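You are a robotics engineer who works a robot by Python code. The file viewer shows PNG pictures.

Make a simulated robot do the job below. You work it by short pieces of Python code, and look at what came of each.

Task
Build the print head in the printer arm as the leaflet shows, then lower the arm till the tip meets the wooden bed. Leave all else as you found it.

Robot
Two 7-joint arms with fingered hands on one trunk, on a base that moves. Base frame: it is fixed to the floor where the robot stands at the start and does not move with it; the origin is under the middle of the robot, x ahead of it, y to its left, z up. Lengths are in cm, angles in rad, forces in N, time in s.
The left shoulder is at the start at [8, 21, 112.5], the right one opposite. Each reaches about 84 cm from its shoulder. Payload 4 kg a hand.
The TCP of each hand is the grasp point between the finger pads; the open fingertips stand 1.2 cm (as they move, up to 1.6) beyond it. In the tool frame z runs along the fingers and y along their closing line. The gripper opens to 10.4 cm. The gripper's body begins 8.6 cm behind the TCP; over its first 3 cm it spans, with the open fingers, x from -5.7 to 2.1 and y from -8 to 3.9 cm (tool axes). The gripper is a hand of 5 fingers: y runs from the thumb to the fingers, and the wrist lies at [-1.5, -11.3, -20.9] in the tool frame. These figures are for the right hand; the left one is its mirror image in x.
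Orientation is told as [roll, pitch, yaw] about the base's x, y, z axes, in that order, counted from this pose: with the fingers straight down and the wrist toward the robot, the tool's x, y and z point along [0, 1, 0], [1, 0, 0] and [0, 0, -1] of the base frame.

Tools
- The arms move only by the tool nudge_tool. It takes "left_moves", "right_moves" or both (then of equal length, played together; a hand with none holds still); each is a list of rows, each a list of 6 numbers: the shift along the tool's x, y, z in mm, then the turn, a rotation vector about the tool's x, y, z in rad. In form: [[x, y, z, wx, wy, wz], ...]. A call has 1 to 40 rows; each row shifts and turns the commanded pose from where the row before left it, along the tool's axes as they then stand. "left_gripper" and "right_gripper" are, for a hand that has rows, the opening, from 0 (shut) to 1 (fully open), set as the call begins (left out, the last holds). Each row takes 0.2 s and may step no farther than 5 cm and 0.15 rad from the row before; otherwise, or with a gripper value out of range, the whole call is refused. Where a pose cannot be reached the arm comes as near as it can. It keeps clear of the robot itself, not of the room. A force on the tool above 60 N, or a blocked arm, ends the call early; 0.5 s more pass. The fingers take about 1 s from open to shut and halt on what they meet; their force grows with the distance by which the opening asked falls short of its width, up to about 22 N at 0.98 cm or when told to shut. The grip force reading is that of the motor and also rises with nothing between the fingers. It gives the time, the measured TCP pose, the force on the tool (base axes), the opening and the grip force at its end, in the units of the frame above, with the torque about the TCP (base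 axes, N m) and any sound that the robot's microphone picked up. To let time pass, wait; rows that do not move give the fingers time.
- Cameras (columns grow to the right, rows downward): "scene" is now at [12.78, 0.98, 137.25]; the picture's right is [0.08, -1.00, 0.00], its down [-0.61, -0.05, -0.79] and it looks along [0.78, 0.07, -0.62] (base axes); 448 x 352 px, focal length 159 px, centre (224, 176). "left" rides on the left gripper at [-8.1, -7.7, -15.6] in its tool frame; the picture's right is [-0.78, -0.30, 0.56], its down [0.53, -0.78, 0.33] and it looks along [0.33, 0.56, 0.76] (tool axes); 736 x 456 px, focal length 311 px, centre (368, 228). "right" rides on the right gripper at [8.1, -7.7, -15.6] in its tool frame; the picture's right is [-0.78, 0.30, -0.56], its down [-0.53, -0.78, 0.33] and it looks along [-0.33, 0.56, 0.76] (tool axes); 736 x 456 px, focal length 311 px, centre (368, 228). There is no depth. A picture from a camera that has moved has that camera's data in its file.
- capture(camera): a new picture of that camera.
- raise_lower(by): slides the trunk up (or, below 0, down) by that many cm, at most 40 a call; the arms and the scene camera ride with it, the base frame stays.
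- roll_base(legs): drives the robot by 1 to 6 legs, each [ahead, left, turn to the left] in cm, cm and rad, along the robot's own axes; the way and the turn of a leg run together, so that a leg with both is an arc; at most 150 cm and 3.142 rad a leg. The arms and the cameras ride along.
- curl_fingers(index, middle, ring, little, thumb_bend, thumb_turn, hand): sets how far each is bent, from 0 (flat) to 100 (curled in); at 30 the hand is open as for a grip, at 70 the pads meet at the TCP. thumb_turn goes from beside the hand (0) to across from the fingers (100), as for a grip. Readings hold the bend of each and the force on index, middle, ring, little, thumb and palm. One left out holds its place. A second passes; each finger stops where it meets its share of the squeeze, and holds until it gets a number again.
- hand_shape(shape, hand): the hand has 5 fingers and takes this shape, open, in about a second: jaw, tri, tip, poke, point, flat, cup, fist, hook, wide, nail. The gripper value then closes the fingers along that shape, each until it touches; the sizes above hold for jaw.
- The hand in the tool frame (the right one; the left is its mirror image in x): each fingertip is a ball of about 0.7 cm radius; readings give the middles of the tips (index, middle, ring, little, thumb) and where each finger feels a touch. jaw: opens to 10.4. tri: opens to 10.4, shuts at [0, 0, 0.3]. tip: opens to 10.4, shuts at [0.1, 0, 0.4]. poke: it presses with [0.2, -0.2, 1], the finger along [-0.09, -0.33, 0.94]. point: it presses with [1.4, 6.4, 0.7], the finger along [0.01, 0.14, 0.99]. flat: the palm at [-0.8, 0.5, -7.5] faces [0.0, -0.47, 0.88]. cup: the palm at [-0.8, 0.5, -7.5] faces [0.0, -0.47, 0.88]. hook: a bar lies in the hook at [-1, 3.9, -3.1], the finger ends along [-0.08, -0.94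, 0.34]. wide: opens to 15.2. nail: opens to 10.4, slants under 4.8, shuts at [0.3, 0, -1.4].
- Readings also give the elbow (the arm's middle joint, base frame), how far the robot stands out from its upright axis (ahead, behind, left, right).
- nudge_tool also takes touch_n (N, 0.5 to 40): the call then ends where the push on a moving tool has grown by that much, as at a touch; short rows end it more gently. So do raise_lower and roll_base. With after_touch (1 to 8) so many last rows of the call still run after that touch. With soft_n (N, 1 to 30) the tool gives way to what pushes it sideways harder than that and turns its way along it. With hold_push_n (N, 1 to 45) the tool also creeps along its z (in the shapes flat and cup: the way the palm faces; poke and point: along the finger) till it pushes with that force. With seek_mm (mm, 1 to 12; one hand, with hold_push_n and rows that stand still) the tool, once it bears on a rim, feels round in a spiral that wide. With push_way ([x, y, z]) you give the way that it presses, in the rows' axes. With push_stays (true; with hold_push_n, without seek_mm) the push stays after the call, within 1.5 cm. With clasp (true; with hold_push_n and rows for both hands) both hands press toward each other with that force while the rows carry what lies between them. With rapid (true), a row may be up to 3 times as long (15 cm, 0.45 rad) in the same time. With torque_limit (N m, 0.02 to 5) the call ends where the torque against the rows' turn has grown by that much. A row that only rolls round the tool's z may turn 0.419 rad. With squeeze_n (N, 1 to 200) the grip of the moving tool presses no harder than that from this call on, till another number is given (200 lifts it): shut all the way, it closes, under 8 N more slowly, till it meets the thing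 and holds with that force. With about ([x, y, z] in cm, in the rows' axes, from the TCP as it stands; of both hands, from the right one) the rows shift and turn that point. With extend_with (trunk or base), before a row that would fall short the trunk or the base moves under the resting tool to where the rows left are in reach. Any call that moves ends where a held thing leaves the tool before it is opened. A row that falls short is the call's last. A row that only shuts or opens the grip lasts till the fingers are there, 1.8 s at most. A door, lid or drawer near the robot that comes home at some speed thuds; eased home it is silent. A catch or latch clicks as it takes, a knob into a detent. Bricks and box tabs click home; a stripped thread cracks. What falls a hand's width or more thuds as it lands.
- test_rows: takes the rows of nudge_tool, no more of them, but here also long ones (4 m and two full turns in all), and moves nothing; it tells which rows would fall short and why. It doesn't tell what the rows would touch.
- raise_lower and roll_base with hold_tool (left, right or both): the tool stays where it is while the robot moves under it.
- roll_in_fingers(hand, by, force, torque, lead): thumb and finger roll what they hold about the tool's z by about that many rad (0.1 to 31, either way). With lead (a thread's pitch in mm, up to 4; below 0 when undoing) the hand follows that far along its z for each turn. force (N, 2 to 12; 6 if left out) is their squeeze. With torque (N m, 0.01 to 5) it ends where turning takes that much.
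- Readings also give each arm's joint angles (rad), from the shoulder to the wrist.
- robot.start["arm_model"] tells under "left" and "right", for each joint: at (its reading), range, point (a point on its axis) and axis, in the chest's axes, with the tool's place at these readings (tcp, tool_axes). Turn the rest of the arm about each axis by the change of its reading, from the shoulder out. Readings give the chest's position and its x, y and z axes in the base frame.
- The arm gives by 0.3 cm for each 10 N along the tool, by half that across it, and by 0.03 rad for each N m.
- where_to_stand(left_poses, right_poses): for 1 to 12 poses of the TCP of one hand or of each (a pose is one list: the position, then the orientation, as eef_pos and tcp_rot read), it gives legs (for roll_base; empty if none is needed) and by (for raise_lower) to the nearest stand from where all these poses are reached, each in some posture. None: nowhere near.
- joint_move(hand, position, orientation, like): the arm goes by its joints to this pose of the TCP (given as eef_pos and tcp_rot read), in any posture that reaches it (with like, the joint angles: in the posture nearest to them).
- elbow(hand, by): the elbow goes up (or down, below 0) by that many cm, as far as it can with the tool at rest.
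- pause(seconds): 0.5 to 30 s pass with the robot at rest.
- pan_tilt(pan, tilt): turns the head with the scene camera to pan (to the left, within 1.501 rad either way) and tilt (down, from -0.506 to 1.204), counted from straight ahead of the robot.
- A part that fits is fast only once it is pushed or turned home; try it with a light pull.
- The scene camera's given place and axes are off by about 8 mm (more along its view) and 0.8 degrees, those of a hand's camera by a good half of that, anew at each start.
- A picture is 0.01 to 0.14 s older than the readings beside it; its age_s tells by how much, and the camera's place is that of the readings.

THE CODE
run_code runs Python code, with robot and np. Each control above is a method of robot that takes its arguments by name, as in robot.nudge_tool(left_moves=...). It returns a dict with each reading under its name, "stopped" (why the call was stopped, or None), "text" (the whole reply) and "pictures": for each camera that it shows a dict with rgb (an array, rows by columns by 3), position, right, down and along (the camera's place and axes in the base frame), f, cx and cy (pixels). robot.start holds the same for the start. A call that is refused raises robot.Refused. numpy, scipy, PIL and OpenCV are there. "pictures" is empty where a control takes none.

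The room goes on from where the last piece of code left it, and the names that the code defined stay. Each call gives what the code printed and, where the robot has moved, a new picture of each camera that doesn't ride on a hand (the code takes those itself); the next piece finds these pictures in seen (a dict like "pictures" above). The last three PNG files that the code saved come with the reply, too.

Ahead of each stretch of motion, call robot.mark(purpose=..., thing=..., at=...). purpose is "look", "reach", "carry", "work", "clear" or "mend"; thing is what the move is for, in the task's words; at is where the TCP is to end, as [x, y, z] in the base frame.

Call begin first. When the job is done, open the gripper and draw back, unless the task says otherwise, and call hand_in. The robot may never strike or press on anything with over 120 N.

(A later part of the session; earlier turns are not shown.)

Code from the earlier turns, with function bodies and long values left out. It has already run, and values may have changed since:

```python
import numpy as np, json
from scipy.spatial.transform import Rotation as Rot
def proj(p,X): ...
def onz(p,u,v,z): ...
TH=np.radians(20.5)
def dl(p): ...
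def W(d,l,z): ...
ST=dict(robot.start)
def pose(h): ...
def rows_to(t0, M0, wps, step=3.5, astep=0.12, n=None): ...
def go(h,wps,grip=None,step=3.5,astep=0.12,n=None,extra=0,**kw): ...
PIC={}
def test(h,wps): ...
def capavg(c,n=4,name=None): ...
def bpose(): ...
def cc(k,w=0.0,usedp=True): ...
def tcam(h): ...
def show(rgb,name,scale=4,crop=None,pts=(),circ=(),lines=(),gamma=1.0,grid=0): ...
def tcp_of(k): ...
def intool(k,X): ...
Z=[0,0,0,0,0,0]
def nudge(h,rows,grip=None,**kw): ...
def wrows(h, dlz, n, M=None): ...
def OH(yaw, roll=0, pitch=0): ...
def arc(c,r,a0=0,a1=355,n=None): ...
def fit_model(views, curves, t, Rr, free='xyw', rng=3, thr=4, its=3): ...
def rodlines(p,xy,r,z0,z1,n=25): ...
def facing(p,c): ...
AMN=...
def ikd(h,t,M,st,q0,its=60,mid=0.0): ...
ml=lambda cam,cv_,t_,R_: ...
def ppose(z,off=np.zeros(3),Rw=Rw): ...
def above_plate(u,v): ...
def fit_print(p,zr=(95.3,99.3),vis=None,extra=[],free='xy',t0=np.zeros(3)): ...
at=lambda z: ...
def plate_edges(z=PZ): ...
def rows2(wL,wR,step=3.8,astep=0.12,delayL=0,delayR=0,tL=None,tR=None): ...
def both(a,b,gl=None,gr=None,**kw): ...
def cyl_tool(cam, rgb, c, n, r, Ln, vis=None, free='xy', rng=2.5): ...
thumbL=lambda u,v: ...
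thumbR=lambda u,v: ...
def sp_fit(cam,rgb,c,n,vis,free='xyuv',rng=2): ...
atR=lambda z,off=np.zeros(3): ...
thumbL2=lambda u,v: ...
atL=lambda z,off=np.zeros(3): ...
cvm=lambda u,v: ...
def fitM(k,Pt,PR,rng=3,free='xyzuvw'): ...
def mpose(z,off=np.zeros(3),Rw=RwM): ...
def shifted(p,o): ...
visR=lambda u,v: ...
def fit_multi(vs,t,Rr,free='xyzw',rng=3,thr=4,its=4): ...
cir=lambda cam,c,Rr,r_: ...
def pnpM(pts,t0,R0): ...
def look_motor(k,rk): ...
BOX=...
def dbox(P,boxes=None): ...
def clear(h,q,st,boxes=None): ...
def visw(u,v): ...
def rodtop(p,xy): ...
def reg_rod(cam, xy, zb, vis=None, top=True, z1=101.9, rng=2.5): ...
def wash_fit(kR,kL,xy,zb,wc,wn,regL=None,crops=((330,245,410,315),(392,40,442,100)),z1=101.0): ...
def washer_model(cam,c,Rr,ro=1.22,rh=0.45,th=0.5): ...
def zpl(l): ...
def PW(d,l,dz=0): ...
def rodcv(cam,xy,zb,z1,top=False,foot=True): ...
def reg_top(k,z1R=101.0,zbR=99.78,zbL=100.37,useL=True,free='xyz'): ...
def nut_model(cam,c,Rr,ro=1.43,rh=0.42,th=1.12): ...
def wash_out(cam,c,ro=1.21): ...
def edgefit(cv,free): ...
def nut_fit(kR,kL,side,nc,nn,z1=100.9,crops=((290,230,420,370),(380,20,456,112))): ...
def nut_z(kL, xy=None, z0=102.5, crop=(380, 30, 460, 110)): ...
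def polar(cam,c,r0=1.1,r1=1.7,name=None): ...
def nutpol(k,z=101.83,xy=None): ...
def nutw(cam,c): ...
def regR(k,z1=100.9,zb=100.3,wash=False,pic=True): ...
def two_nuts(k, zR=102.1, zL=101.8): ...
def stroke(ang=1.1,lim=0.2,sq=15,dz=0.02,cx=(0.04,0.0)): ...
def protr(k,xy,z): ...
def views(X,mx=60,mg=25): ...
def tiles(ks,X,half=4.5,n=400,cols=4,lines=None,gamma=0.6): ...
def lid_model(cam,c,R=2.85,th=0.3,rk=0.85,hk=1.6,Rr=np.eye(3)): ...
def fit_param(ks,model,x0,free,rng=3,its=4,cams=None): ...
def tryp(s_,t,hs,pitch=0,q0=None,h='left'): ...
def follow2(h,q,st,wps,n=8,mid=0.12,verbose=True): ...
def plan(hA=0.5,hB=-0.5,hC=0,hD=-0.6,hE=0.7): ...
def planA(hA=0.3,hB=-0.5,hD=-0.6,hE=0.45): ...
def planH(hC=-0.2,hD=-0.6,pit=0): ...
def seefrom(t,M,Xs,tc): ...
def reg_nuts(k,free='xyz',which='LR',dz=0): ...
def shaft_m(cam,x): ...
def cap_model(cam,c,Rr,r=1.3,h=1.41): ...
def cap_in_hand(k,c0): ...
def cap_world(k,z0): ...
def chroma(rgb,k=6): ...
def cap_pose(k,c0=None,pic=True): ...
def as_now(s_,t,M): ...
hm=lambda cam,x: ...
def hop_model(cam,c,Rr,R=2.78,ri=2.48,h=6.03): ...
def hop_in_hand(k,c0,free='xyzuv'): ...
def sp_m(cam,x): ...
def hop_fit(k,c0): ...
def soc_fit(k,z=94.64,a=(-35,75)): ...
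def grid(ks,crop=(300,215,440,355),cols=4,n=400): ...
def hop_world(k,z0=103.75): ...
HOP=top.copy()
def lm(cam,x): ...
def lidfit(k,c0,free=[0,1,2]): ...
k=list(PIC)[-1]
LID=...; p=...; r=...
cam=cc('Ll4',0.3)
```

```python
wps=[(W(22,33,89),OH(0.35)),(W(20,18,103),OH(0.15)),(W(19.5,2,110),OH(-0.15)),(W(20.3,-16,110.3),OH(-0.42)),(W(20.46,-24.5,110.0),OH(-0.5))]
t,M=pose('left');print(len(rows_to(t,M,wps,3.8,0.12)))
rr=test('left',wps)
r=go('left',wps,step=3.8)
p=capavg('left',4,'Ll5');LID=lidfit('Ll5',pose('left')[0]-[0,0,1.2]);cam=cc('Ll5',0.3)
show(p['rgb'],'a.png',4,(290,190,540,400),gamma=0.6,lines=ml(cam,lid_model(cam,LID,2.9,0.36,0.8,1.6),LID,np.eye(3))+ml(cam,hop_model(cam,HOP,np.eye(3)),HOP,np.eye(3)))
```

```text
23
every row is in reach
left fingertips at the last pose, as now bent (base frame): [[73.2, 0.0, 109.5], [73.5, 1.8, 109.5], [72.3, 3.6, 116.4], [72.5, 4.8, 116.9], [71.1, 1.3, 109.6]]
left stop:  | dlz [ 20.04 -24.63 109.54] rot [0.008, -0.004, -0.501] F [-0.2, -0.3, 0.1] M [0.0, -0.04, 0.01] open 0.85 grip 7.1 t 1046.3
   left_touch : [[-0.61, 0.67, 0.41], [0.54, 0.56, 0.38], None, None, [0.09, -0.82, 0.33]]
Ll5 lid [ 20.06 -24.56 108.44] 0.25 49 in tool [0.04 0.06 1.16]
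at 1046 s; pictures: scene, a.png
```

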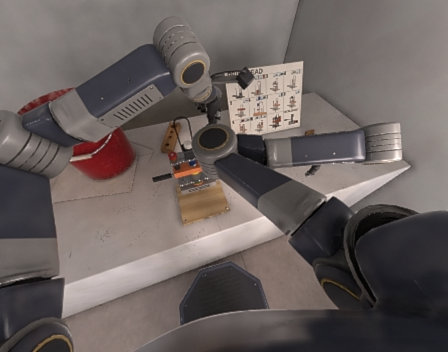

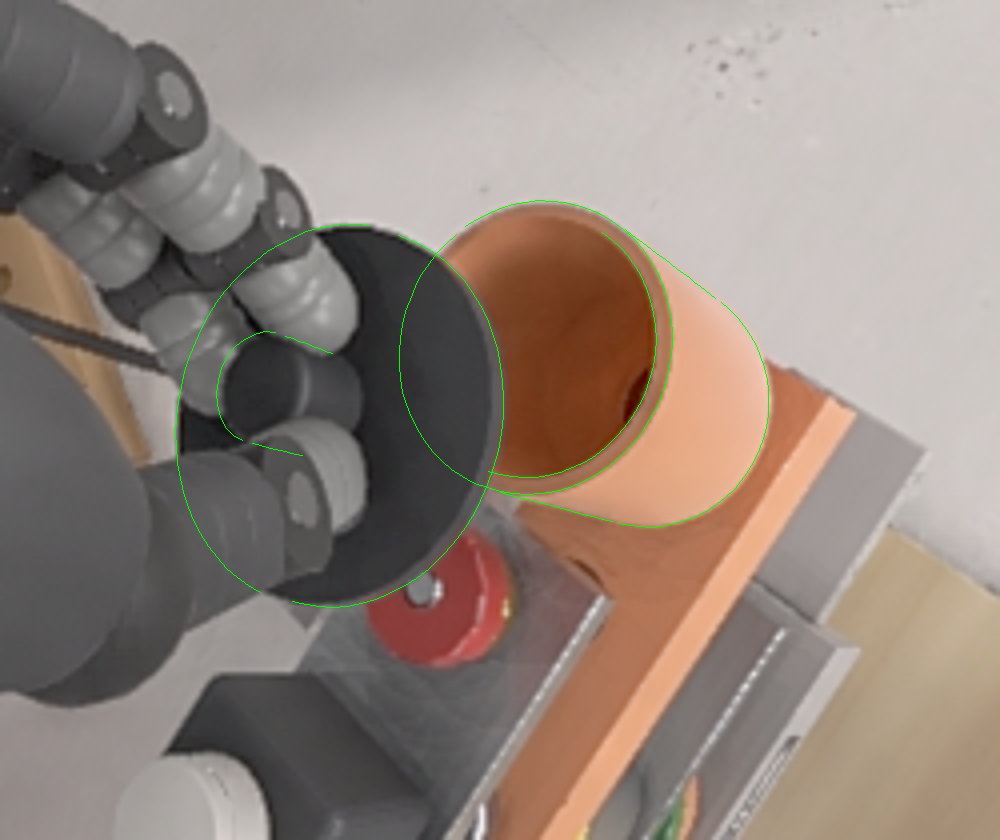

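```python
LT=np.array([0.05,0.06,1.2])
def hop_part(k,c0,free='xyz'):
    cam=cc(k,0.3);pm=dict(position=cam['position']-c0);a0=facing(pm,np.zeros(3))
    cv=[arc([0,0,-0.01],2.77,a0-70,a0+70,36),arc([0,0,-6.03],2.78,a0-75,a0+75,30)]+rodlines(pm,np.zeros(3),2.78,-5.7,-1.0,16)
    res=fit_model([(cam,cam['rgb'],None)],cv,c0,np.eye(3),free=free,rng=3,its=6)
    print(k,'hopper',dl(res[0]),res[2:4],'in tool',intool(k,res[0]));return res[0],ml(cam,cv,res[0],res[1])
H5,_=hop_part('Ll5',HOP);H5b,_=hop_part('Ll5',HOP,'xy')
t,M=pose('left');tt,MM=tcp_of('Ll5');M1=OH(-0.5)
t1=H5b+[0,0,1.95]-M1@LT+(t-tt)*0.5
print(dl(t1))
r=go('left',[(t1+[0,0,1.2],M1),(t1,M1)],step=1.6)
p=capavg('left',4,'Ll6');cam=cc('Ll6',0.3)
H6,ln=hop_part('Ll6',HOP);H6b,_=hop_part('Ll6',HOP,'xy')
tt,MM=tcp_of('Ll6');LID=tt+MM@LT;print('lid',dl(LID))
show(p['rgb'],'a.png',4,(290,190,540,400),gamma=0.6,lines=ml(cam,lid_model(cam,LID,2.9,0.36,0.8,1.6),LID,np.eye(3))+ln)
```

```text
Ll5 hopper [ 20.44 -26.79 103.16] (0.13, 93) in tool [-1.77  1.45  6.43]
Ll5 hopper [ 20.42 -26.8  103.21] (0.13, 93) in tool [-1.79  1.43  6.38]
[ 20.37 -26.84 106.33]
left stop:  | dlz [ 20.36 -26.59 106.42] rot [-0.01, -0.001, -0.504] F [1.0, -0.4, 0.1] M [-0.01, -0.02, 0.01] open 0.85 grip 6.8 t 1048.1
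   left_touch : [[-0.51, 0.57, 0.32], [0.47, 0.68, 0.39], None, None, [-0.09, -0.77, 0.31]]
Ll6 hopper [ 20.29 -26.73 103.24] (0.14, 93) in tool [-0.1   0.18  3.25]
Ll6 hopper [ 20.3  -26.73 103.21] (0.13, 93) in tool [-0.09  0.18  3.27]
lid [ 20.27 -26.53 105.28]
at 1048 s; pictures: scene, a.png
```

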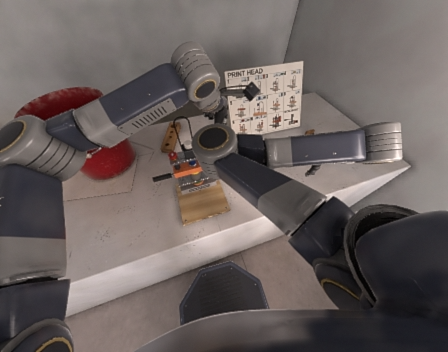

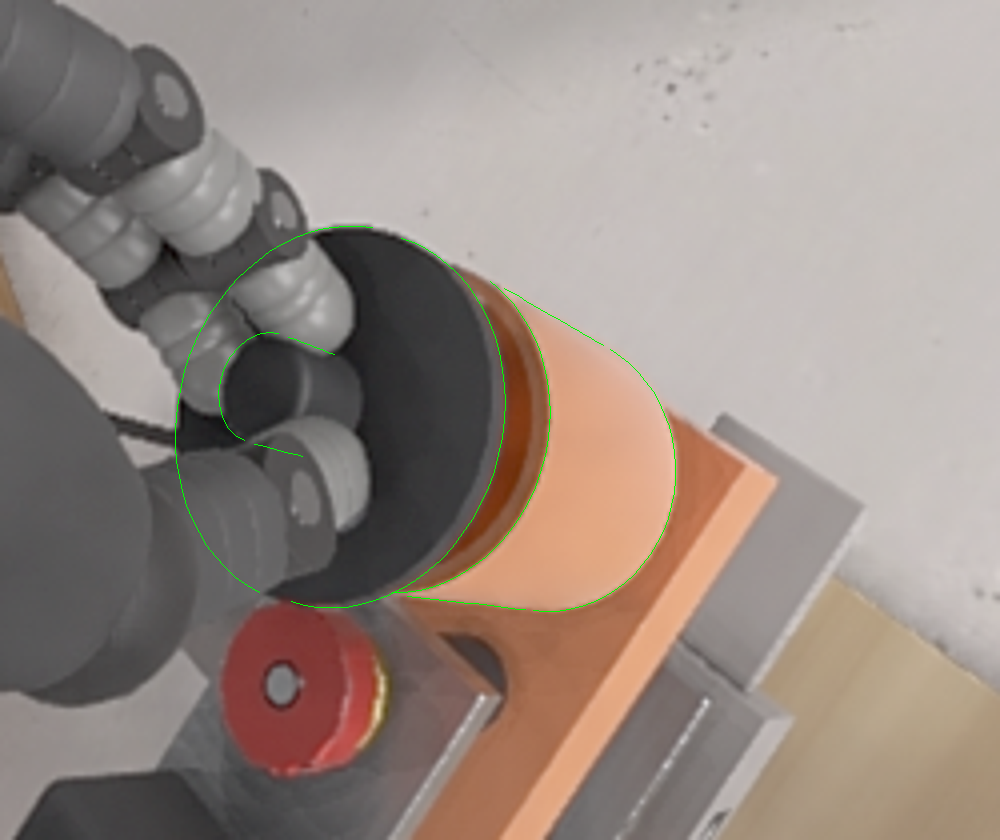

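```python
r=nudge('left',wrows('left',[0.03,-0.2,-0.25],1)+wrows('left',[0,0,-1.0],4)+wrows('left',[0,0,-0.8],6),touch_n=4)
print(r['left_finger forces'])
p=capavg('left',4,'Ll7');cam=cc('Ll7',0.3)
H7,ln=hop_part('Ll7',HOP,'xy')
tt,MM=tcp_of('Ll7');LID=lidfit('Ll7',tt+MM@LT)
show(p['rgb'],'a.png',4,(290,190,540,400),gamma=0.6,lines=ml(cam,lid_model(cam,LID,2.9,0.36,0.8,1.6),LID,np.eye(3))+ln)
```

```text
left stop:  | dlz [ 20.39 -27.01 104.53] rot [-0.01, 0.001, -0.504] F [-0.2, -0.4, -0.6] M [0.02, -0.01, 0.0] open 0.81 grip 6.2 t 1050.6
   left_touch : [[-0.47, 0.65, 0.45], [0.55, 0.6, 0.39], None, None, [0.01, -0.79, 0.29]]
[4.1, 4.1, 0.0, 0.0, 6.3, 0.0]
Ll7 hopper [ 20.23 -26.84 103.21] (0.25, 88) in tool [-0.03 -0.07  1.41]
Ll7 lid [ 20.45 -26.8  103.33] 0.13 50 in tool [0.11 0.11 1.28]
at 1051 s; pictures: scene, a.png
```

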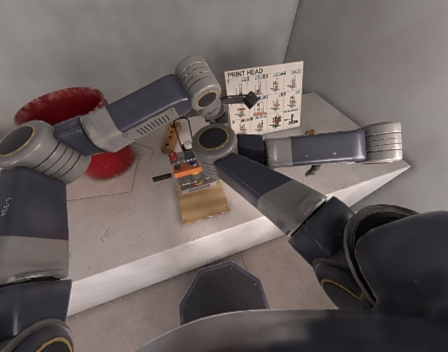

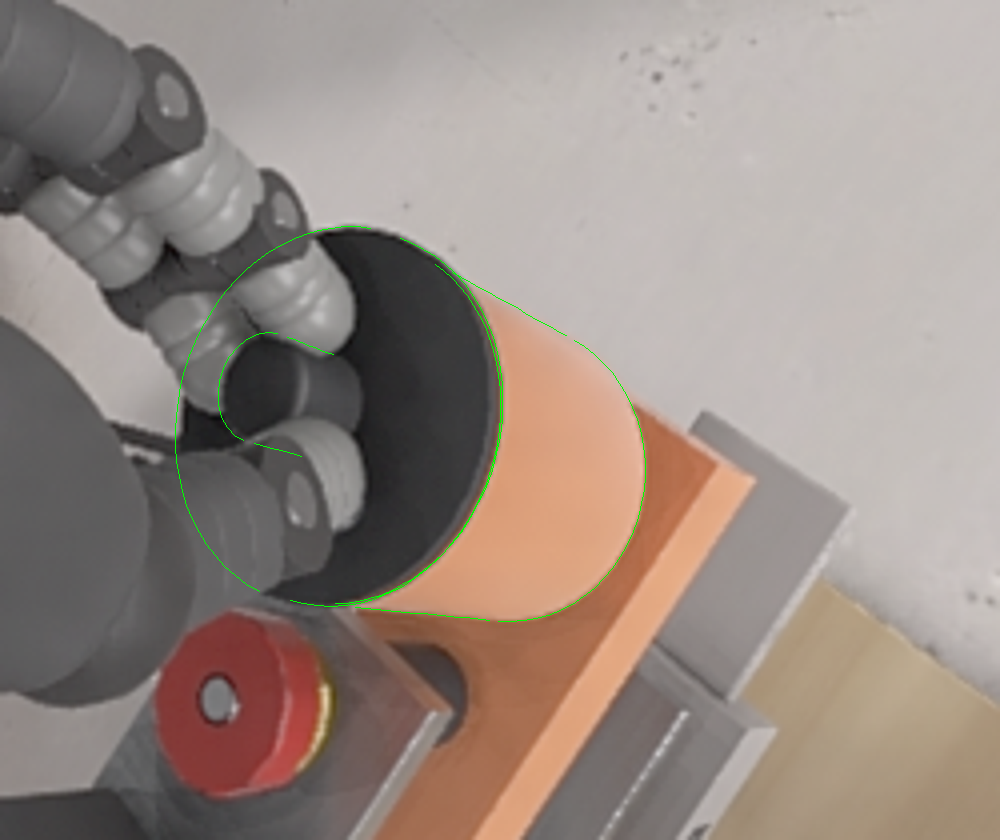

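```python
robot.mark(purpose='work',thing='black lid',at=[float(x) for x in pose('left')[0]-[0,0,0.2]])
r=nudge('left',wrows('left',[0,0,-1.0],10),touch_n=14)
print(r['left_finger forces'],r['left_fingertips'])
p=capavg('left',4,'Ll8');cam=cc('Ll8',0.3)
tt,MM=tcp_of('Ll8');LID=lidfit('Ll8',tt+MM@LT)
show(p['rgb'],'a.png',4,(290,190,540,400),gamma=0.6)
```

```text
left stop:  | dlz [ 20.5  -26.92 104.28] rot [-0.009, -0.009, -0.504] F [-0.1, 0.2, 11.9] M [-0.01, 0.0, 0.0] open 0.8 grip 7.0 t 1053.0
   left_touch : [[-0.53, 0.5, 0.4], [0.44, 0.61, 0.47], None, None, [-0.04, -0.88, 0.31]]
[4.9, 6.0, 0.1, 0.1, 8.6, 0.0] [[-0.71, 0.97, 0.49], [0.9, 0.89, 0.43], [2.52, -0.44, -6.62], [3.67, -0.47, -7.1], [-0.03, -1.28, 0.3]]
Ll8 lid [ 20.49 -26.83 103.32] 0.13 51 in tool [0.11 0.06 1.04]
at 1053 s; pictures: scene, a.png
```

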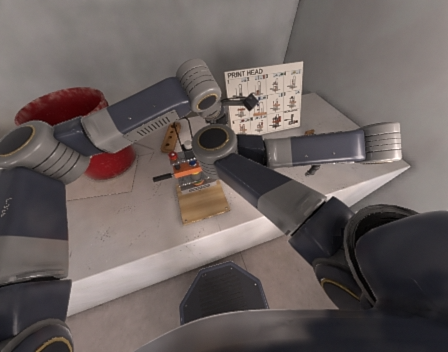

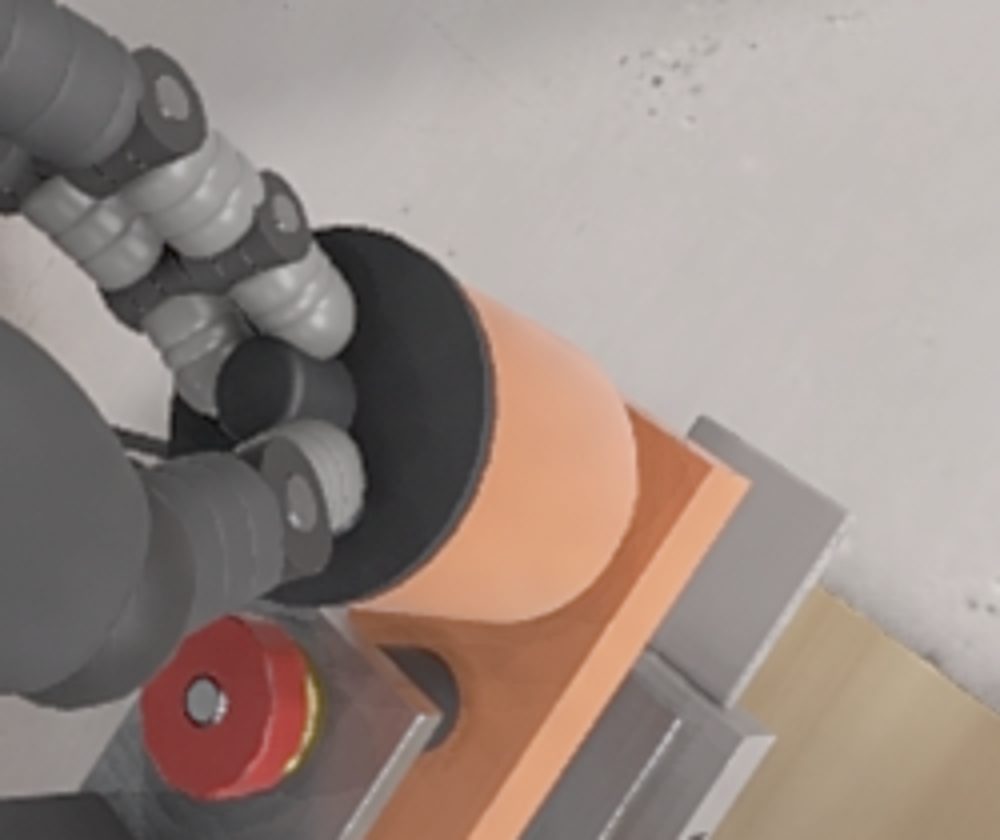

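```python
r=nudge('left',wrows('left',[0,0,-0.42],6)+[Z,Z],touch_n=6)
print(r['left_finger forces'],r['left_fingertips'])
p=capavg('left',4,'Ll9');cam=cc('Ll9',0.3)
tt,MM=tcp_of('Ll9');LID=lidfit('Ll9',tt+MM@[0.1,0.06,1.0])
show(p['rgb'],'a.png',4,(290,190,540,400),gamma=0.6)
```

```text
left stop: stopped in row 6 (left hand): the force on the tool changed by as much | dlz [ 20.52 -26.92 104.32] rot [-0.008, -0.003, -0.502] F [0.3, 0.3, 3.6] M [0.02, -0.01, 0.02] open 0.75 grip 7.1 t 1054.7
   left_touch : [[-0.47, 0.54, 0.32], [0.5, 0.66, 0.51], None, None, [-0.02, -0.79, 0.34]]
[4.7, 5.4, 0.0, 0.1, 7.2, 0.0] [[-0.71, 0.97, 0.49], [0.9, 0.89, 0.43], [2.52, -0.44, -6.62], [3.67, -0.47, -7.1], [-0.11, -1.39, 0.32]]
Ll9 lid [ 20.49 -26.78 103.33] 0.14 52 in tool [0.07 0.05 1.06]
at 1055 s; pictures: scene, a.png
```

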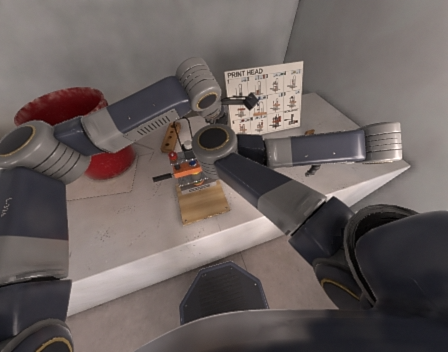

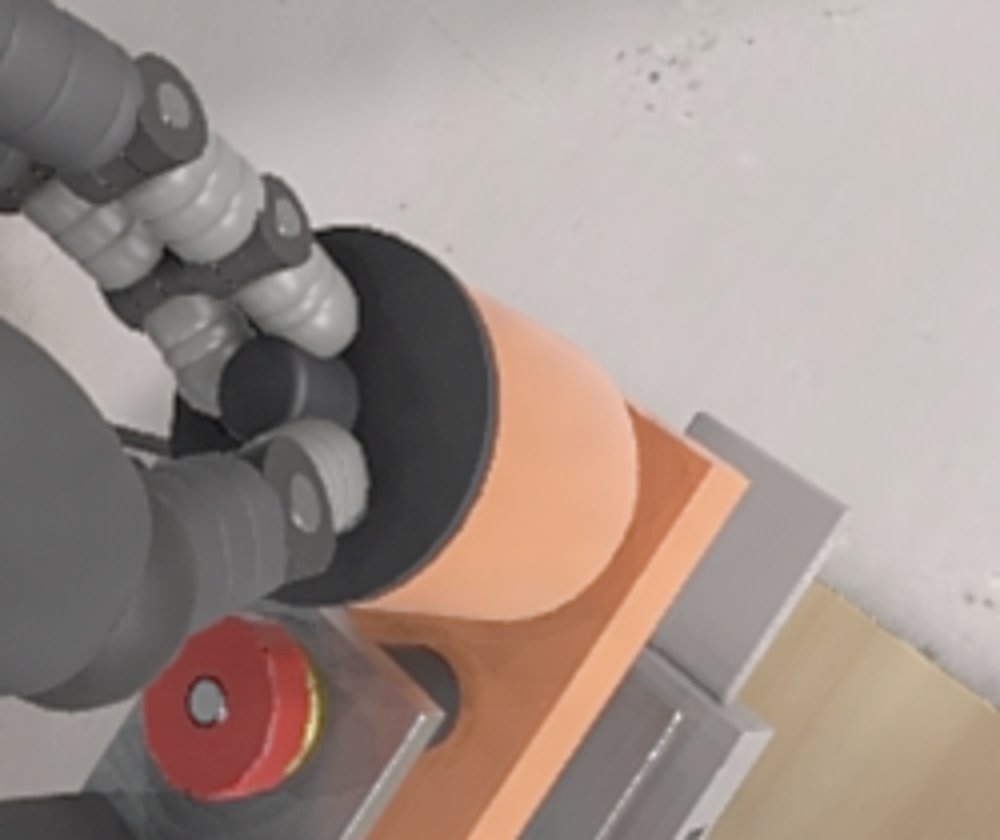

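```python
t,M=pose('left')
robot.mark(purpose='clear',thing='black lid',at=[float(x) for x in W(20.5,-25.5,109.5)])
r=nudge('left',[[0,0,-1,0,0,0],Z,Z],grip=0.3)
r=go('left',[(t+[0,0,2.6],M),(W(20.5,-25.5,109.5),OH(-0.5))],step=2.8)
p=capavg('left',5,'Ll10');cam=cc('Ll10',0.3)
LID=lidfit('Ll10',W(20.47,-26.8,103.35))
def hb(cam,x):
    c=x[:3];pm=dict(position=cam['position']-c);a0=facing(pm,np.zeros(3))
    cv=[arc([0,0,-x[3]-6.03],2.78,a0-75,a0+75,30)]+rodlines(pm,np.zeros(3),2.78,-5.9,-1.2,16)+lid_model(cam,c,2.9,x[4],0.8,1.5)[:2]
    return [(a+c,b) for a,b in cv]
x,e,n=fit_param(['Ll10'],hb,[*LID,0.3,0.33],[0,1,2,3]);print(dl(x[:3]),x[3:].round(2),e,n)
show(p['rgb'],'a.png',4,(290,190,540,400),gamma=0.6,lines=[[tuple(q) for q in proj(cam,c_[0])] for c_ in hb(cam,x)])
ps=capavg('scene',8,'Sl10');pr=capavg('right',3,'Rl10')
show(ps['rgb'],'b.png',9,(140,120,250,230),gamma=0.8)
show(pr['rgb'],'c.png',1.8,gamma=0.7)
```

```text
left stop:  | dlz [ 20.53 -26.94 104.27] rot [-0.008, -0.001, -0.502] F [0.8, 0.1, -0.8] M [-0.04, 0.02, 0.0] open 3.16 grip 0.1 t 1055.8
   left_mean force : [0.27, 0.0, 0.76]
left stop:  | dlz [ 20.22 -25.59 109.55] rot [0.0, 0.001, -0.5] F [0.2, 0.7, -0.1] M [0.0, -0.02, 0.02] open 3.15 grip 0.1 t 1056.8
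Ll10 lid [ 20.51 -26.89 103.24] 0.12 72 in tool [-1.05  0.79  6.34]
[ 20.47 -26.89 103.29] [0.4  0.33] 0.13 127
at 1057 s; pictures: scene, a.png, b.png, c.png
```

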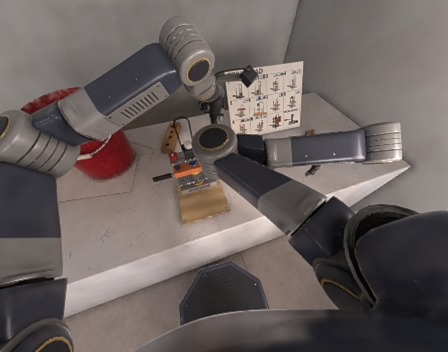

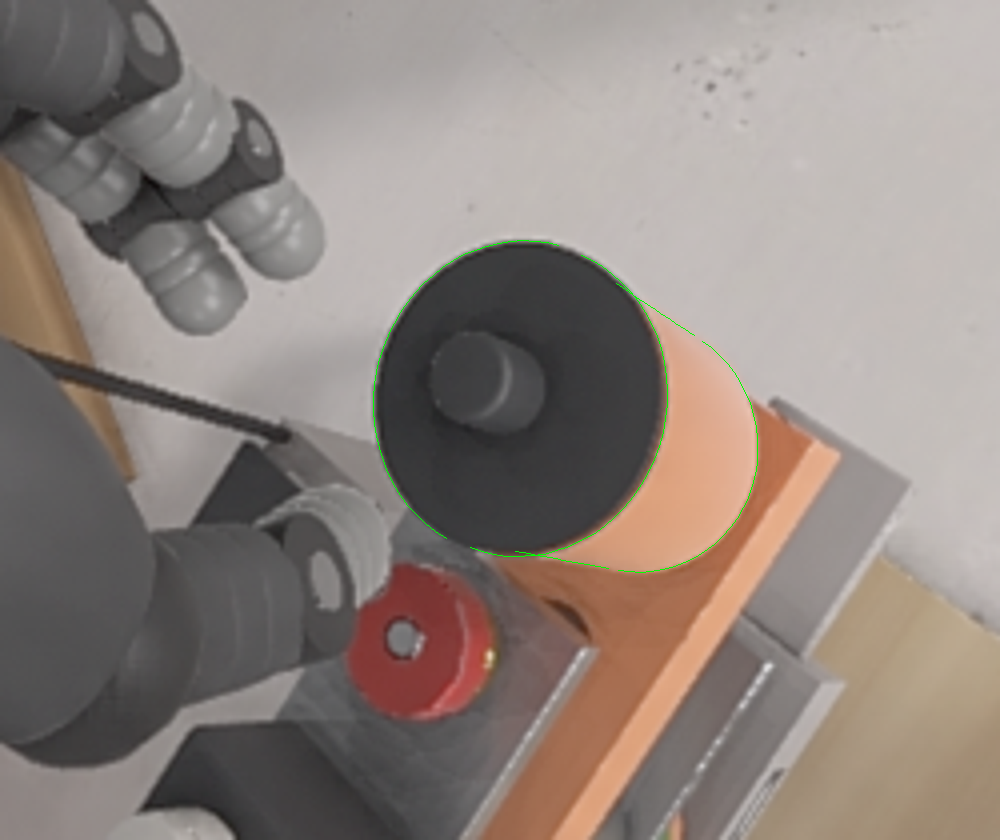

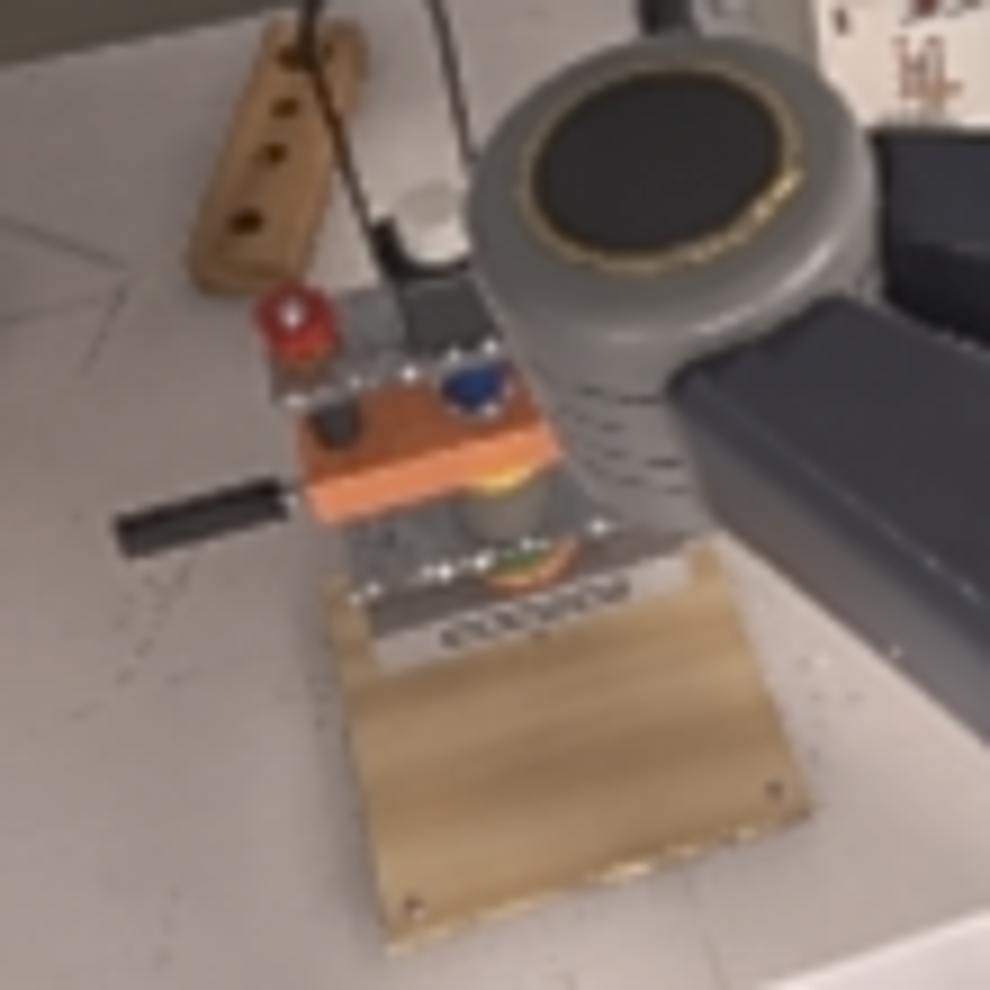

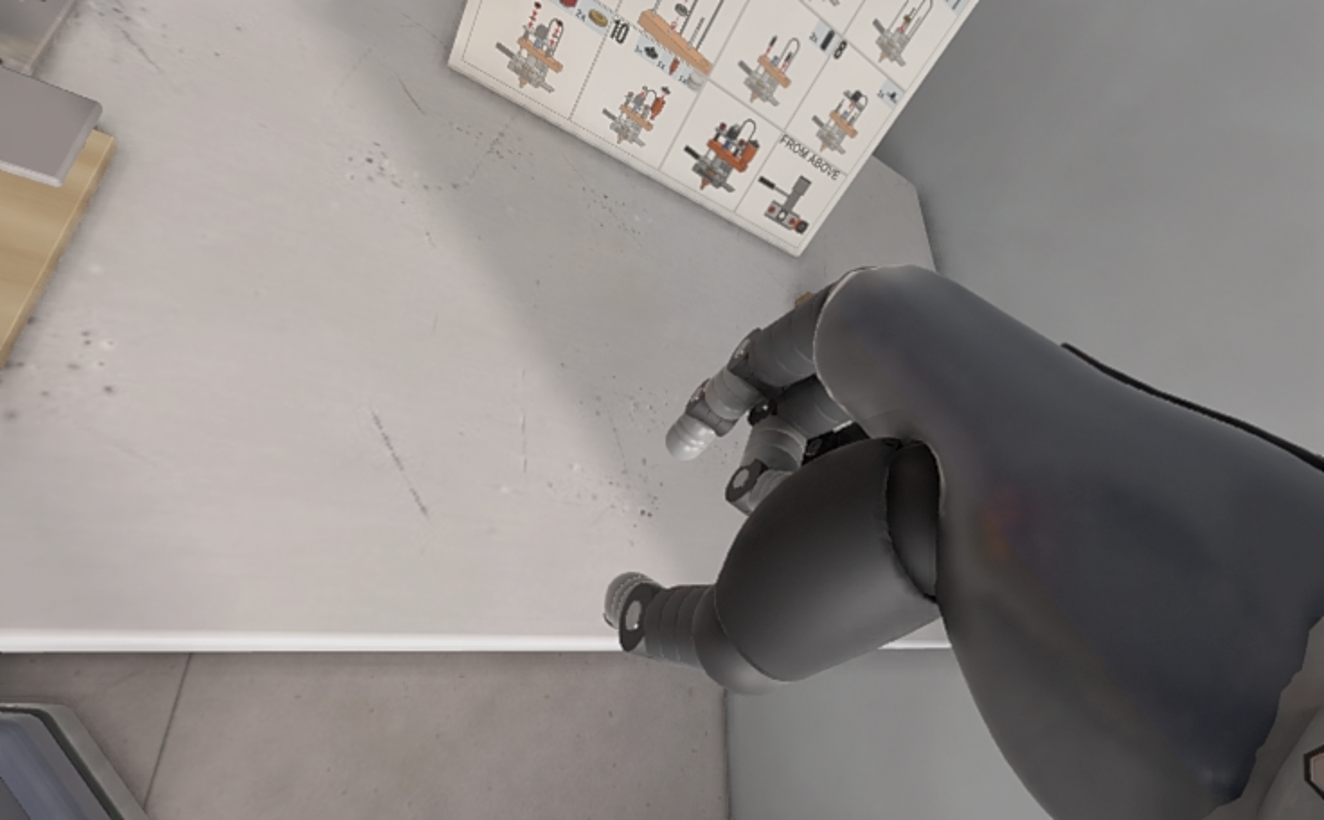

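```python
tR,MR=pose('right');qR=np.array(ST['right_joint angles']);st=(*bpose(),ST['chest position'][2])
print(dl(tR),np.array(ST['right_tcp_rot'])-[0,0,TH],qR,dl(np.array(ST['right_elbow'])),st)
tcR=tcam('right');print({k:np.round(v,3) for k,v in tcR.items() if k!='rgb'})
cam=cc('Ll0',0.3)
for z in (84,84.5,85): print(z,dl(onz(cam,827/1.6,390/1.6,z)),dl(onz(cam,935/1.6,357/1.6,z)),dl(onz(cam,1062/1.6,315/1.6,z)))
cam=cc('Rl10',0.3);print('bench edge',dl(onz(cam,20/1.8,640/1.8,70.12)),dl(onz(cam,560/1.8,640/1.8,70.12)),'bed corner',dl(onz(cam,115/1.8,137/1.8,71.2)))
cam=cc('Ll0',0.3);print('bed',dl(onz(cam,1065/1.6,645/1.6,71.2)),dl(onz(cam,922/1.6,380/1.6,71.2)))
print(views(W(28,1,84.5),40)[:30])
```

```text
[  2.87 -50.91  98.1 ] [ 0.   -0.   -0.38] [-0.41  1.53  1.42  2.24 -0.98 -1.66 -1.45] [  3.15 -20.8  115.21] (np.float64(-30.92953429468141), np.float64(-10.631515147024636), np.float64(-0.07479249665883758), 116.27)
{'position': array([  7.58,  -7.38, -14.32]), 'right': array([-0.77,  0.3 , -0.56]), 'down': array([-0.54, -0.77,  0.33]), 'along': array([-0.33,  0.56,  0.76]), 'f': np.float64(310.9), 'cx': np.int64(368), 'cy': np.int64(228)}
84 [27.26  2.67 84.  ] [26.99 -4.72 84.  ] [ 26.92 -12.04  84.  ]
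84.5 [27.09  2.64 84.5 ] [26.82 -4.66 84.5 ] [ 26.76 -11.88  84.5 ]
85 [26.92  2.62 85.  ] [26.65 -4.59 85.  ] [ 26.59 -11.73  85.  ]
bench edge [ -0.37 -31.59  70.12] [ -0.19 -60.29  70.12] bed corner [ 29.52 -26.64  71.2 ]
bed [ 7.7  -4.76 71.2 ] [29.6  -4.52 71.2 ]
[(24, 'RQ4', [159.0, 39.0], 46), (26, 'RP5', [172.0, 87.0], 51), (26, 'RH7', [152.0, 61.0], 49), (29, 'RQ6', [157.0, 107.0], 54), (30, 'RP2', [158.0, 118.0], 56), (32, 'RH8', [151.0, 130.0], 58), (32, 'RO6', [80.0, 82.0], 60), (33, 'RO5', [81.0, 84.0], 61), (33, 'RB5', [219.0, 118.0], 52), (35, 'RO4', [77.0, 109.0], 63), (35, 'RB4', [213.0, 140.0], 55), (35, 'Rn2l', [219.0, 199.0], 63), (36, 'RO8', [72.0, 101.0], 64), (36, 'LC3', [453.0, 66.0], 40), (36, 'RS3', [172.0, 78.0], 48), (36, 'LS3', [327.0, 325.0], 49), (36, 'Rw2i', [271.0, 200.0], 57), (36, 'Rn2h', [247.0, 200.0], 60), (36, 'Rn2m', [254.0, 195.0], 60), (37, 'RH6', [135.0, 160.0], 63), (37, 'LY15', [275.0, 334.0], 37), (37, 'Rw2g', [270.0, 207.0], 58), (37, 'Rw2h', [266.0, 207.0], 59), (37, 'Rn2f', [245.0, 203.0], 61), (37, 'Rn2g', [246.0, 201.0], 60), (38, 'LA12', [300.0, 394.0], 40), (38, 'LY14', [285.0, 334.0], 39), (38, 'Rw2f', [266.0, 208.0], 59), (38, 'Rn2d', [243.0, 207.0], 62), (38, 'Rn2e', [243.0, 207.0], 62)]
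at 1057 s; pictures: none, as the robot has not moved
```

```python
N0_=W(20.5,-15.6,71.2)
def camof(t,M,tc): return dict(position=t+M@tc['position'],right=M@tc['right'],down=M@tc['down'],along=M@tc['along'],f=tc['f'],cx=368,cy=228)
BOX2=BOX+[((0,70),(-120,120),(0,70.12)),((7.7,29.6),(-26.7,-4.5),(70,71.2)),((17.5,23.5),(-29.8,-24),(94,105.5))]
rng=np.random.default_rng(0);c=[]
handpts=np.array([[0,3,1.1],[0,-3,1.1],[-5.8,0,-8],[2.4,0,-8],[0,7,-6],[0,-6.8,-6],[-5.8,4,-12],[-5.8,-8,-12],[2,-8,-12],[-1.5,-11.3,-20.9],[8.1,-7.7,-15.6]])
for i in range(60000):
    t=W(rng.uniform(-5,25),rng.uniform(-60,-30),rng.uniform(75,95));hd,ro,pi=rng.uniform(-0.4,1.4),rng.uniform(-0.6,0.6),rng.uniform(-1.0,0.2)
    M=OH(hd,ro,pi);cam=camof(t,M,tcR);v=N0_-cam['position'];D_=np.linalg.norm(v);el=np.degrees(np.arcsin(-v[2]/D_))
    if el>25 or D_>36 or v@cam['along']<10: continue
    uv=proj(cam,np.array([N0_,N0_+[0,0,12]]))
    if not all(40<u<600 and 30<w<400 and (u<310 or w<125) for u,w in uv): continue
    cl=dbox(handpts@M.T+t,BOX2)
    if cl<5.5: continue
    cost=np.linalg.norm(t-tR)/10+np.linalg.norm(Rot.from_matrix(MR.T@M).as_rotvec())*2+el/10+D_/15
    c.append((cost,t,M,(hd,ro,pi),el,D_,uv,cl))
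c.sort(key=lambda a:a[0]);print(len(c))
good=[]
for a in c[:25]:
    q,o=follow2('right',qR,st,[(a[1],a[2])],mid=0.05,verbose=False)
    print(round(a[0],1),dl(a[1]).round(0),np.round(a[3],2),'el',round(a[4]),'D',round(a[5]),a[6].round().tolist(),'cl',round(a[7],1),np.round(o[0],2),clear('right',q,st,BOX2))
```

```text
70
8.4 [ 10. -34.  79.] [ 0.3  -0.29 -0.99] el 15 D 30 [[71.0, 161.0], [197.0, 46.0]] cl 5.6 [ 4.68  0.   12.9 ] {'fore': np.float64(11.3), 'wrist': np.float64(7.8), 'cam': np.float64(9.7), 'elb': np.float64(24.2)}
8.5 [ 10. -38.  81.] [ 0.59 -0.51 -0.93] el 15 D 34 [[63.0, 120.0], [196.0, 34.0]] cl 7.5 [ 0.01  0.   12.1 ] {'fore': np.float64(13.5), 'wrist': np.float64(8.5), 'cam': np.float64(10.5), 'elb': np.float64(21.5)}
8.5 [  6. -33.  81.] [ 0.49 -0.58 -0.92] el 14 D 33 [[99.0, 142.0], [230.0, 63.0]] cl 7.4 [10.85  0.   13.1 ] {'fore': np.float64(15.3), 'wrist': np.float64(13.0), 'cam': np.float64(13.2), 'elb': np.float64(23.4)}
8.5 [  4. -32.  79.] [ 0.13 -0.28 -0.84] el 17 D 33 [[116.0, 135.0], [223.0, 32.0]] cl 5.6 [14.94  0.   13.1 ] {'fore': np.float64(17.3), 'wrist': np.float64(15.2), 'cam': np.float64(17.0), 'elb': np.float64(29.6)}
8.6 [ 11. -36.  80.] [ 0.58 -0.43 -0.97] el 14 D 32 [[84.0, 152.0], [211.0, 56.0]] cl 6.4 [ 0.    0.05 12.3 ] {'fore': np.float64(11.1), 'wrist': np.float64(6.8), 'cam': np.float64(8.9), 'elb': np.float64(21.4)}
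8.6 [ 10. -38.  79.] [ 0.16 -0.02 -0.94] el 18 D 34 [[48.0, 171.0], [142.0, 41.0]] cl 5.9 [ 0.    0.03 11.6 ] {'fore': np.float64(12.9), 'wrist': np.float64(7.4), 'cam': np.float64(11.6), 'elb': np.float64(21.0)}
8.7 [  0. -31.  81.] [-0.   -0.39 -0.91] el 18 D 34 [[52.0, 132.0], [176.0, 34.0]] cl 8.2 [ 8.46  0.   13.5 ] {'fore': np.float64(20.6), 'wrist': np.float64(15.0), 'cam': np.float64(15.4), 'elb': np.float64(43.6)}
8.8 [  9. -31.  79.] [ 0.07 -0.12 -0.9 ] el 20 D 29 [[113.0, 192.0], [218.0, 64.0]] cl 5.5 [ 7.62  0.   13.3 ] {'fore': np.float64(13.2), 'wrist': np.float64(10.3), 'cam': np.float64(12.8), 'elb': np.float64(31.2)}
8.8 [ 10. -37.  79.] [ 0.41 -0.18 -0.85] el 18 D 35 [[129.0, 158.0], [220.0, 55.0]] cl 6.0 [ 0.    0.08 11.7 ] {'fore': np.float64(14.0), 'wrist': np.float64(8.5), 'cam': np.float64(12.5), 'elb': np.float64(21.0)}
8.8 [  6. -33.  80.] [ 0.49 -0.6  -0.63] el 19 D 34 [[174.0, 97.0], [297.0, 35.0]] cl 7.9 [10.68  0.   13.2 ] {'fore': np.float64(20.5), 'wrist': np.float64(15.6), 'cam': np.float64(16.3), 'elb': np.float64(31.2)}
8.9 [ 11. -34.  81.] [ 0.42 -0.37 -0.83] el 21 D 32 [[90.0, 147.0], [214.0, 44.0]] cl 6.0 [ 0.44  0.   13.  ] {'fore': np.float64(15.0), 'wrist': np.float64(10.2), 'cam': np.float64(12.0), 'elb': np.float64(24.9)}
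8.9 [  9. -35.  80.] [ 0.    0.12 -0.93] el 22 D 33 [[66.0, 224.0], [143.0, 88.0]] cl 7.3 [ 1.46  0.   12.4 ] {'fore': np.float64(14.0), 'wrist': np.float64(8.9), 'cam': np.float64(13.6), 'elb': np.float64(22.7)}
8.9 [ 12. -38.  81.] [ 0.33 -0.06 -0.96] el 20 D 35 [[66.0, 203.0], [159.0, 84.0]] cl 7.8 [ 0.   0.1 11. ] {'fore': np.float64(12.4), 'wrist': np.float64(8.5), 'cam': np.float64(12.3), 'elb': np.float64(20.0)}
8.9 [  9. -36.  81.] [ 0.87 -0.6  -0.87] el 14 D 36 [[151.0, 165.0], [262.0, 98.0]] cl 7.7 [ 0.    0.07 11.5 ] {'fore': np.float64(13.3), 'wrist': np.float64(8.9), 'cam': np.float64(11.2), 'elb': np.float64(20.6)}
9.0 [  5. -33.  81.] [ 0.12 -0.12 -0.8 ] el 23 D 36 [[115.0, 177.0], [198.0, 70.0]] cl 8.4 [ 9.76  0.   13.1 ] {'fore': np.float64(20.8), 'wrist': np.float64(16.7), 'cam': np.float64(19.9), 'elb': np.float64(24.2)}
9.0 [  8. -35.  79.] [-0.06  0.35 -0.94] el 19 D 36 [[130.0, 250.0], [179.0, 128.0]] cl 6.1 [ 0.9  0.  10.8] {'fore': np.float64(13.4), 'wrist': np.float64(7.5), 'cam': np.float64(13.5), 'elb': np.float64(20.5)}
9.0 [ 15. -37.  79.] [ 0.36 -0.05 -0.88] el 20 D 32 [[76.0, 170.0], [169.0, 40.0]] cl 5.9 [ 0.   0.2 11.4] {'fore': np.float64(10.3), 'wrist': np.float64(7.6), 'cam': np.float64(10.5), 'elb': np.float64(19.7)}
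9.0 [ 10. -37.  80.] [ 0.13  0.08 -0.79] el 24 D 35 [[86.0, 188.0], [152.0, 58.0]] cl 7.3 [ 0.   0.1 11.6] {'fore': np.float64(15.7), 'wrist': np.float64(10.3), 'cam': np.float64(15.0), 'elb': np.float64(20.5)}
9.0 [  4. -30.  80.] [-0.38  0.09 -0.84] el 24 D 32 [[60.0, 203.0], [138.0, 58.0]] cl 6.9 [ 5.51  0.   13.5 ] {'fore': np.float64(18.2), 'wrist': np.float64(12.4), 'cam': np.float64(15.2), 'elb': np.float64(41.4)}
9.1 [ 10. -32.  80.] [ 0.1   0.02 -0.85] el 23 D 31 [[120.0, 210.0], [202.0, 80.0]] cl 5.9 [ 1.38  0.   13.1 ] {'fore': np.float64(14.2), 'wrist': np.float64(9.2), 'cam': np.float64(13.2), 'elb': np.float64(25.6)}
9.2 [  4. -31.  80.] [ 0.48 -0.51 -0.52] el 21 D 36 [[227.0, 111.0], [334.0, 51.0]] cl 7.5 [10.48  0.   13.2 ] {'fore': np.float64(22.8), 'wrist': np.float64(16.0), 'cam': np.float64(18.3), 'elb': np.float64(33.7)}
9.2 [  8. -31.  79.] [-0.33  0.47 -0.91] el 21 D 32 [[133.0, 275.0], [174.0, 134.0]] cl 5.6 [ 8.41  0.   12.9 ] {'fore': np.float64(12.2), 'wrist': np.float64(9.2), 'cam': np.float64(13.0), 'elb': np.float64(24.0)}
9.2 [ 10. -34.  80.] [ 0.97 -0.52 -0.95] el 13 D 35 [[175.0, 214.0], [275.0, 140.0]] cl 6.5 [ 0.    0.01 11.1 ] {'fore': np.float64(10.3), 'wrist': np.float64(7.3), 'cam': np.float64(10.0), 'elb': np.float64(20.1)}
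9.2 [  9. -34.  83.] [ 0.63 -0.4  -0.93] el 20 D 34 [[119.0, 208.0], [227.0, 119.0]] cl 6.9 [ 0.    0.01 12.3 ] {'fore': np.float64(15.0), 'wrist': np.float64(10.6), 'cam': np.float64(13.3), 'elb': np.float64(22.7)}
9.2 [  7. -31.  79.] [ 0.85 -0.58 -0.72] el 14 D 35 [[236.0, 181.0], [337.0, 123.0]] cl 5.8 [ 1.47  0.   12.9 ] {'fore': np.float64(15.2), 'wrist': np.float64(9.4), 'cam': np.float64(12.8), 'elb': np.float64(22.8)}
at 1057 s; pictures: none, as the robot has not moved
```

```python
c=[]
for i in range(40000):
    t=W(rng.uniform(11,24),rng.uniform(-45,-34),rng.uniform(77,84));hd,ro,pi=rng.uniform(0,1.1),rng.uniform(-0.5,0.3),rng.uniform(-1.1,-0.6)
    M=OH(hd,ro,pi);cam=camof(t,M,tcR);v=N0_-cam['position'];D_=np.linalg.norm(v);el=np.degrees(np.arcsin(-v[2]/D_))
    if el>19 or D_>35 or v@cam['along']<10: continue
    uv=proj(cam,np.array([N0_,N0_+[0,0,14]]))
    if not all(60<u<600 and 30<w<400 and (u<310 or w<125) for u,w in uv): continue
    cl=dbox(handpts@M.T+t,BOX2)
    if cl<6: continue
    cost=np.linalg.norm(Rot.from_matrix(MR.T@M).as_rotvec())*2+el/8+D_/15
    c.append((cost,t,M,(hd,ro,pi),el,D_,uv,cl))
c.sort(key=lambda a:a[0]);print(len(c));good=[]
for a in c[:60]:
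    q,o=follow2('right',qR,st,[(a[1],a[2])],mid=0.05,verbose=False)
    if o[0][0]<0.1 and o[0][1]>0.17:
        good.append(a);print(len(good)-1,round(a[0],1),dl(a[1]).round(1),np.round(a[3],2),'el',round(a[4]),'D',round(a[5]),a[6].round().tolist(),'cl',round(a[7],1),np.round(o[0],2),{k:float(v) for k,v in clear('right',q,st,BOX2).items()},q.round(2),ikd('right',a[1],a[2],st,q)[3].round())
```

```text
114
at 1057 s; pictures: none, as the robot has not moved
```

```python
o_=[]
for a in c:
    q,o=follow2('right',qR,st,[(a[1],a[2])],mid=0.12,verbose=False)
    o_.append((o[0][0]-o[0][1],a,q,o))
o_.sort(key=lambda a:a[0])
for j,(s,a,q,o) in enumerate(o_[:10]):
    print(j,round(a[0],1),dl(a[1]).round(1),np.round(a[3],2),'el',round(a[4]),'D',round(a[5]),a[6].round().tolist(),'cl',round(a[7],1),np.round(o[0],2),{k:float(v) for k,v in clear('right',q,st,BOX2).items()},q.round(2),ikd('right',a[1],a[2],st,q)[3].round())
print(AMN['right']['lo'],AMN['right']['hi'])
for j in range(2): test('right',[(o_[j][1][1],o_[j][1][2])])
```

```text
0 7.1 [ 11.9 -36.5  80.1] [ 0.74 -0.49 -0.72] el 19 D 34 [[155.0, 119.0], [289.0, 30.0]] cl 6.5 [ 0.    0.21 12.2 ] {'fore': 14.4, 'wrist': 10.2, 'cam': 11.5, 'elb': 21.7} [-1.16  0.57  2.35  1.76  1.02 -1.58 -2.16] [-18. -16.  92.]
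1 6.8 [ 14.  -37.9  79.2] [ 0.33 -0.02 -0.95] el 18 D 33 [[61.0, 184.0], [171.0, 34.0]] cl 6.0 [ 0.    0.21 11.3 ] {'fore': 9.5, 'wrist': 6.8, 'cam': 9.9, 'elb': 20.0} [-1.02  0.49  2.25  1.53  1.2  -1.55 -1.93] [-17. -19.  90.]
2 6.8 [ 12.8 -38.4  80.3] [ 0.62 -0.36 -0.96] el 16 D 34 [[67.0, 151.0], [206.0, 36.0]] cl 7.1 [ 0.    0.19 11.3 ] {'fore': 10.5, 'wrist': 7.5, 'cam': 9.4, 'elb': 20.4} [-1.06  0.48  2.31  1.56  1.26 -1.6  -2.1 ] [-18. -19.  90.]
3 7.2 [ 11.1 -35.1  80.2] [ 0.79 -0.49 -0.7 ] el 19 D 35 [[182.0, 140.0], [310.0, 58.0]] cl 6.1 [ 0.    0.19 12.2 ] {'fore': 15.0, 'wrist': 10.5, 'cam': 12.1, 'elb': 22.1} [-1.2   0.58  2.38  1.78  1.   -1.62 -2.17] [-18. -16.  92.]
4 6.6 [ 12.7 -37.7  79.9] [ 0.57 -0.31 -1.02] el 15 D 33 [[62.0, 170.0], [199.0, 49.0]] cl 6.7 [ 0.    0.19 11.3 ] {'fore': 9.4, 'wrist': 6.4, 'cam': 8.7, 'elb': 20.5} [-1.07  0.48  2.34  1.51  1.31 -1.62 -2.11] [-18. -19.  90.]
5 6.7 [ 18.5 -37.7  79.3] [ 0.83 -0.39 -0.99] el 14 D 31 [[67.0, 149.0], [218.0, 30.0]] cl 6.1 [ 0.    0.17 11.1 ] {'fore': 5.8, 'wrist': 5.7, 'cam': 6.2, 'elb': 19.1} [-0.63  0.28  1.57  1.27  1.41 -1.48 -2.08] [-19. -26.  87.]
6 7.1 [ 12.5 -36.5  79. ] [ 0.73 -0.34 -0.75] el 18 D 35 [[173.0, 145.0], [289.0, 44.0]] cl 6.1 [ 0.    0.17 11.5 ] {'fore': 12.6, 'wrist': 9.1, 'cam': 11.1, 'elb': 20.6} [-1.08  0.45  2.2   1.65  1.05 -1.61 -2.02] [-18. -19.  90.]
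7 6.8 [ 12.9 -36.9  80. ] [ 0.56 -0.24 -0.97] el 17 D 33 [[91.0, 182.0], [214.0, 60.0]] cl 6.5 [ 0.    0.17 11.3 ] {'fore': 10.1, 'wrist': 7.3, 'cam': 9.8, 'elb': 20.5} [-1.08  0.48  2.3   1.55  1.24 -1.61 -2.04] [-18. -19.  90.]
8 6.9 [ 15.3 -37.7  79.4] [ 0.75 -0.34 -0.89] el 16 D 33 [[113.0, 150.0], [242.0, 38.0]] cl 6.3 [ 0.    0.16 11.2 ] {'fore': 9.3, 'wrist': 7.7, 'cam': 8.7, 'elb': 20.1} [-0.96  0.33  1.99  1.47  1.26 -1.53 -2.01] [-19. -23.  88.]
9 6.9 [ 12.8 -36.6  80. ] [ 0.83 -0.48 -0.87] el 15 D 34 [[136.0, 154.0], [267.0, 61.0]] cl 6.1 [ 0.    0.16 11.4 ] {'fore': 10.9, 'wrist': 8.1, 'cam': 9.4, 'elb': 20.7} [-1.1   0.43  2.24  1.57  1.21 -1.62 -2.13] [-19. -20.  90.]
[-1.87 -1.15 -2.57  0.03 -2.86 -2.01 -3.  ] [1.87 2.16 2.57 2.57 2.86 2.01 3.  ]
every row is in reach
right fingertips at the last pose, as now bent (base frame): [[70.3, -11.0, 81.7], [66.3, -15.2, 83.2], [66.7, -16.8, 84.2], [66.9, -17.8, 84.9], [68.3, -14.8, 78.0]]
every row is in reach
right fingertips at the last pose, as now bent (base frame): [[73.1, -12.3, 81.2], [68.8, -16.6, 81.6], [69.2, -18.5, 81.9], [69.4, -19.7, 82.2], [70.4, -14.5, 76.6]]
at 1057 s; pictures: scene
```

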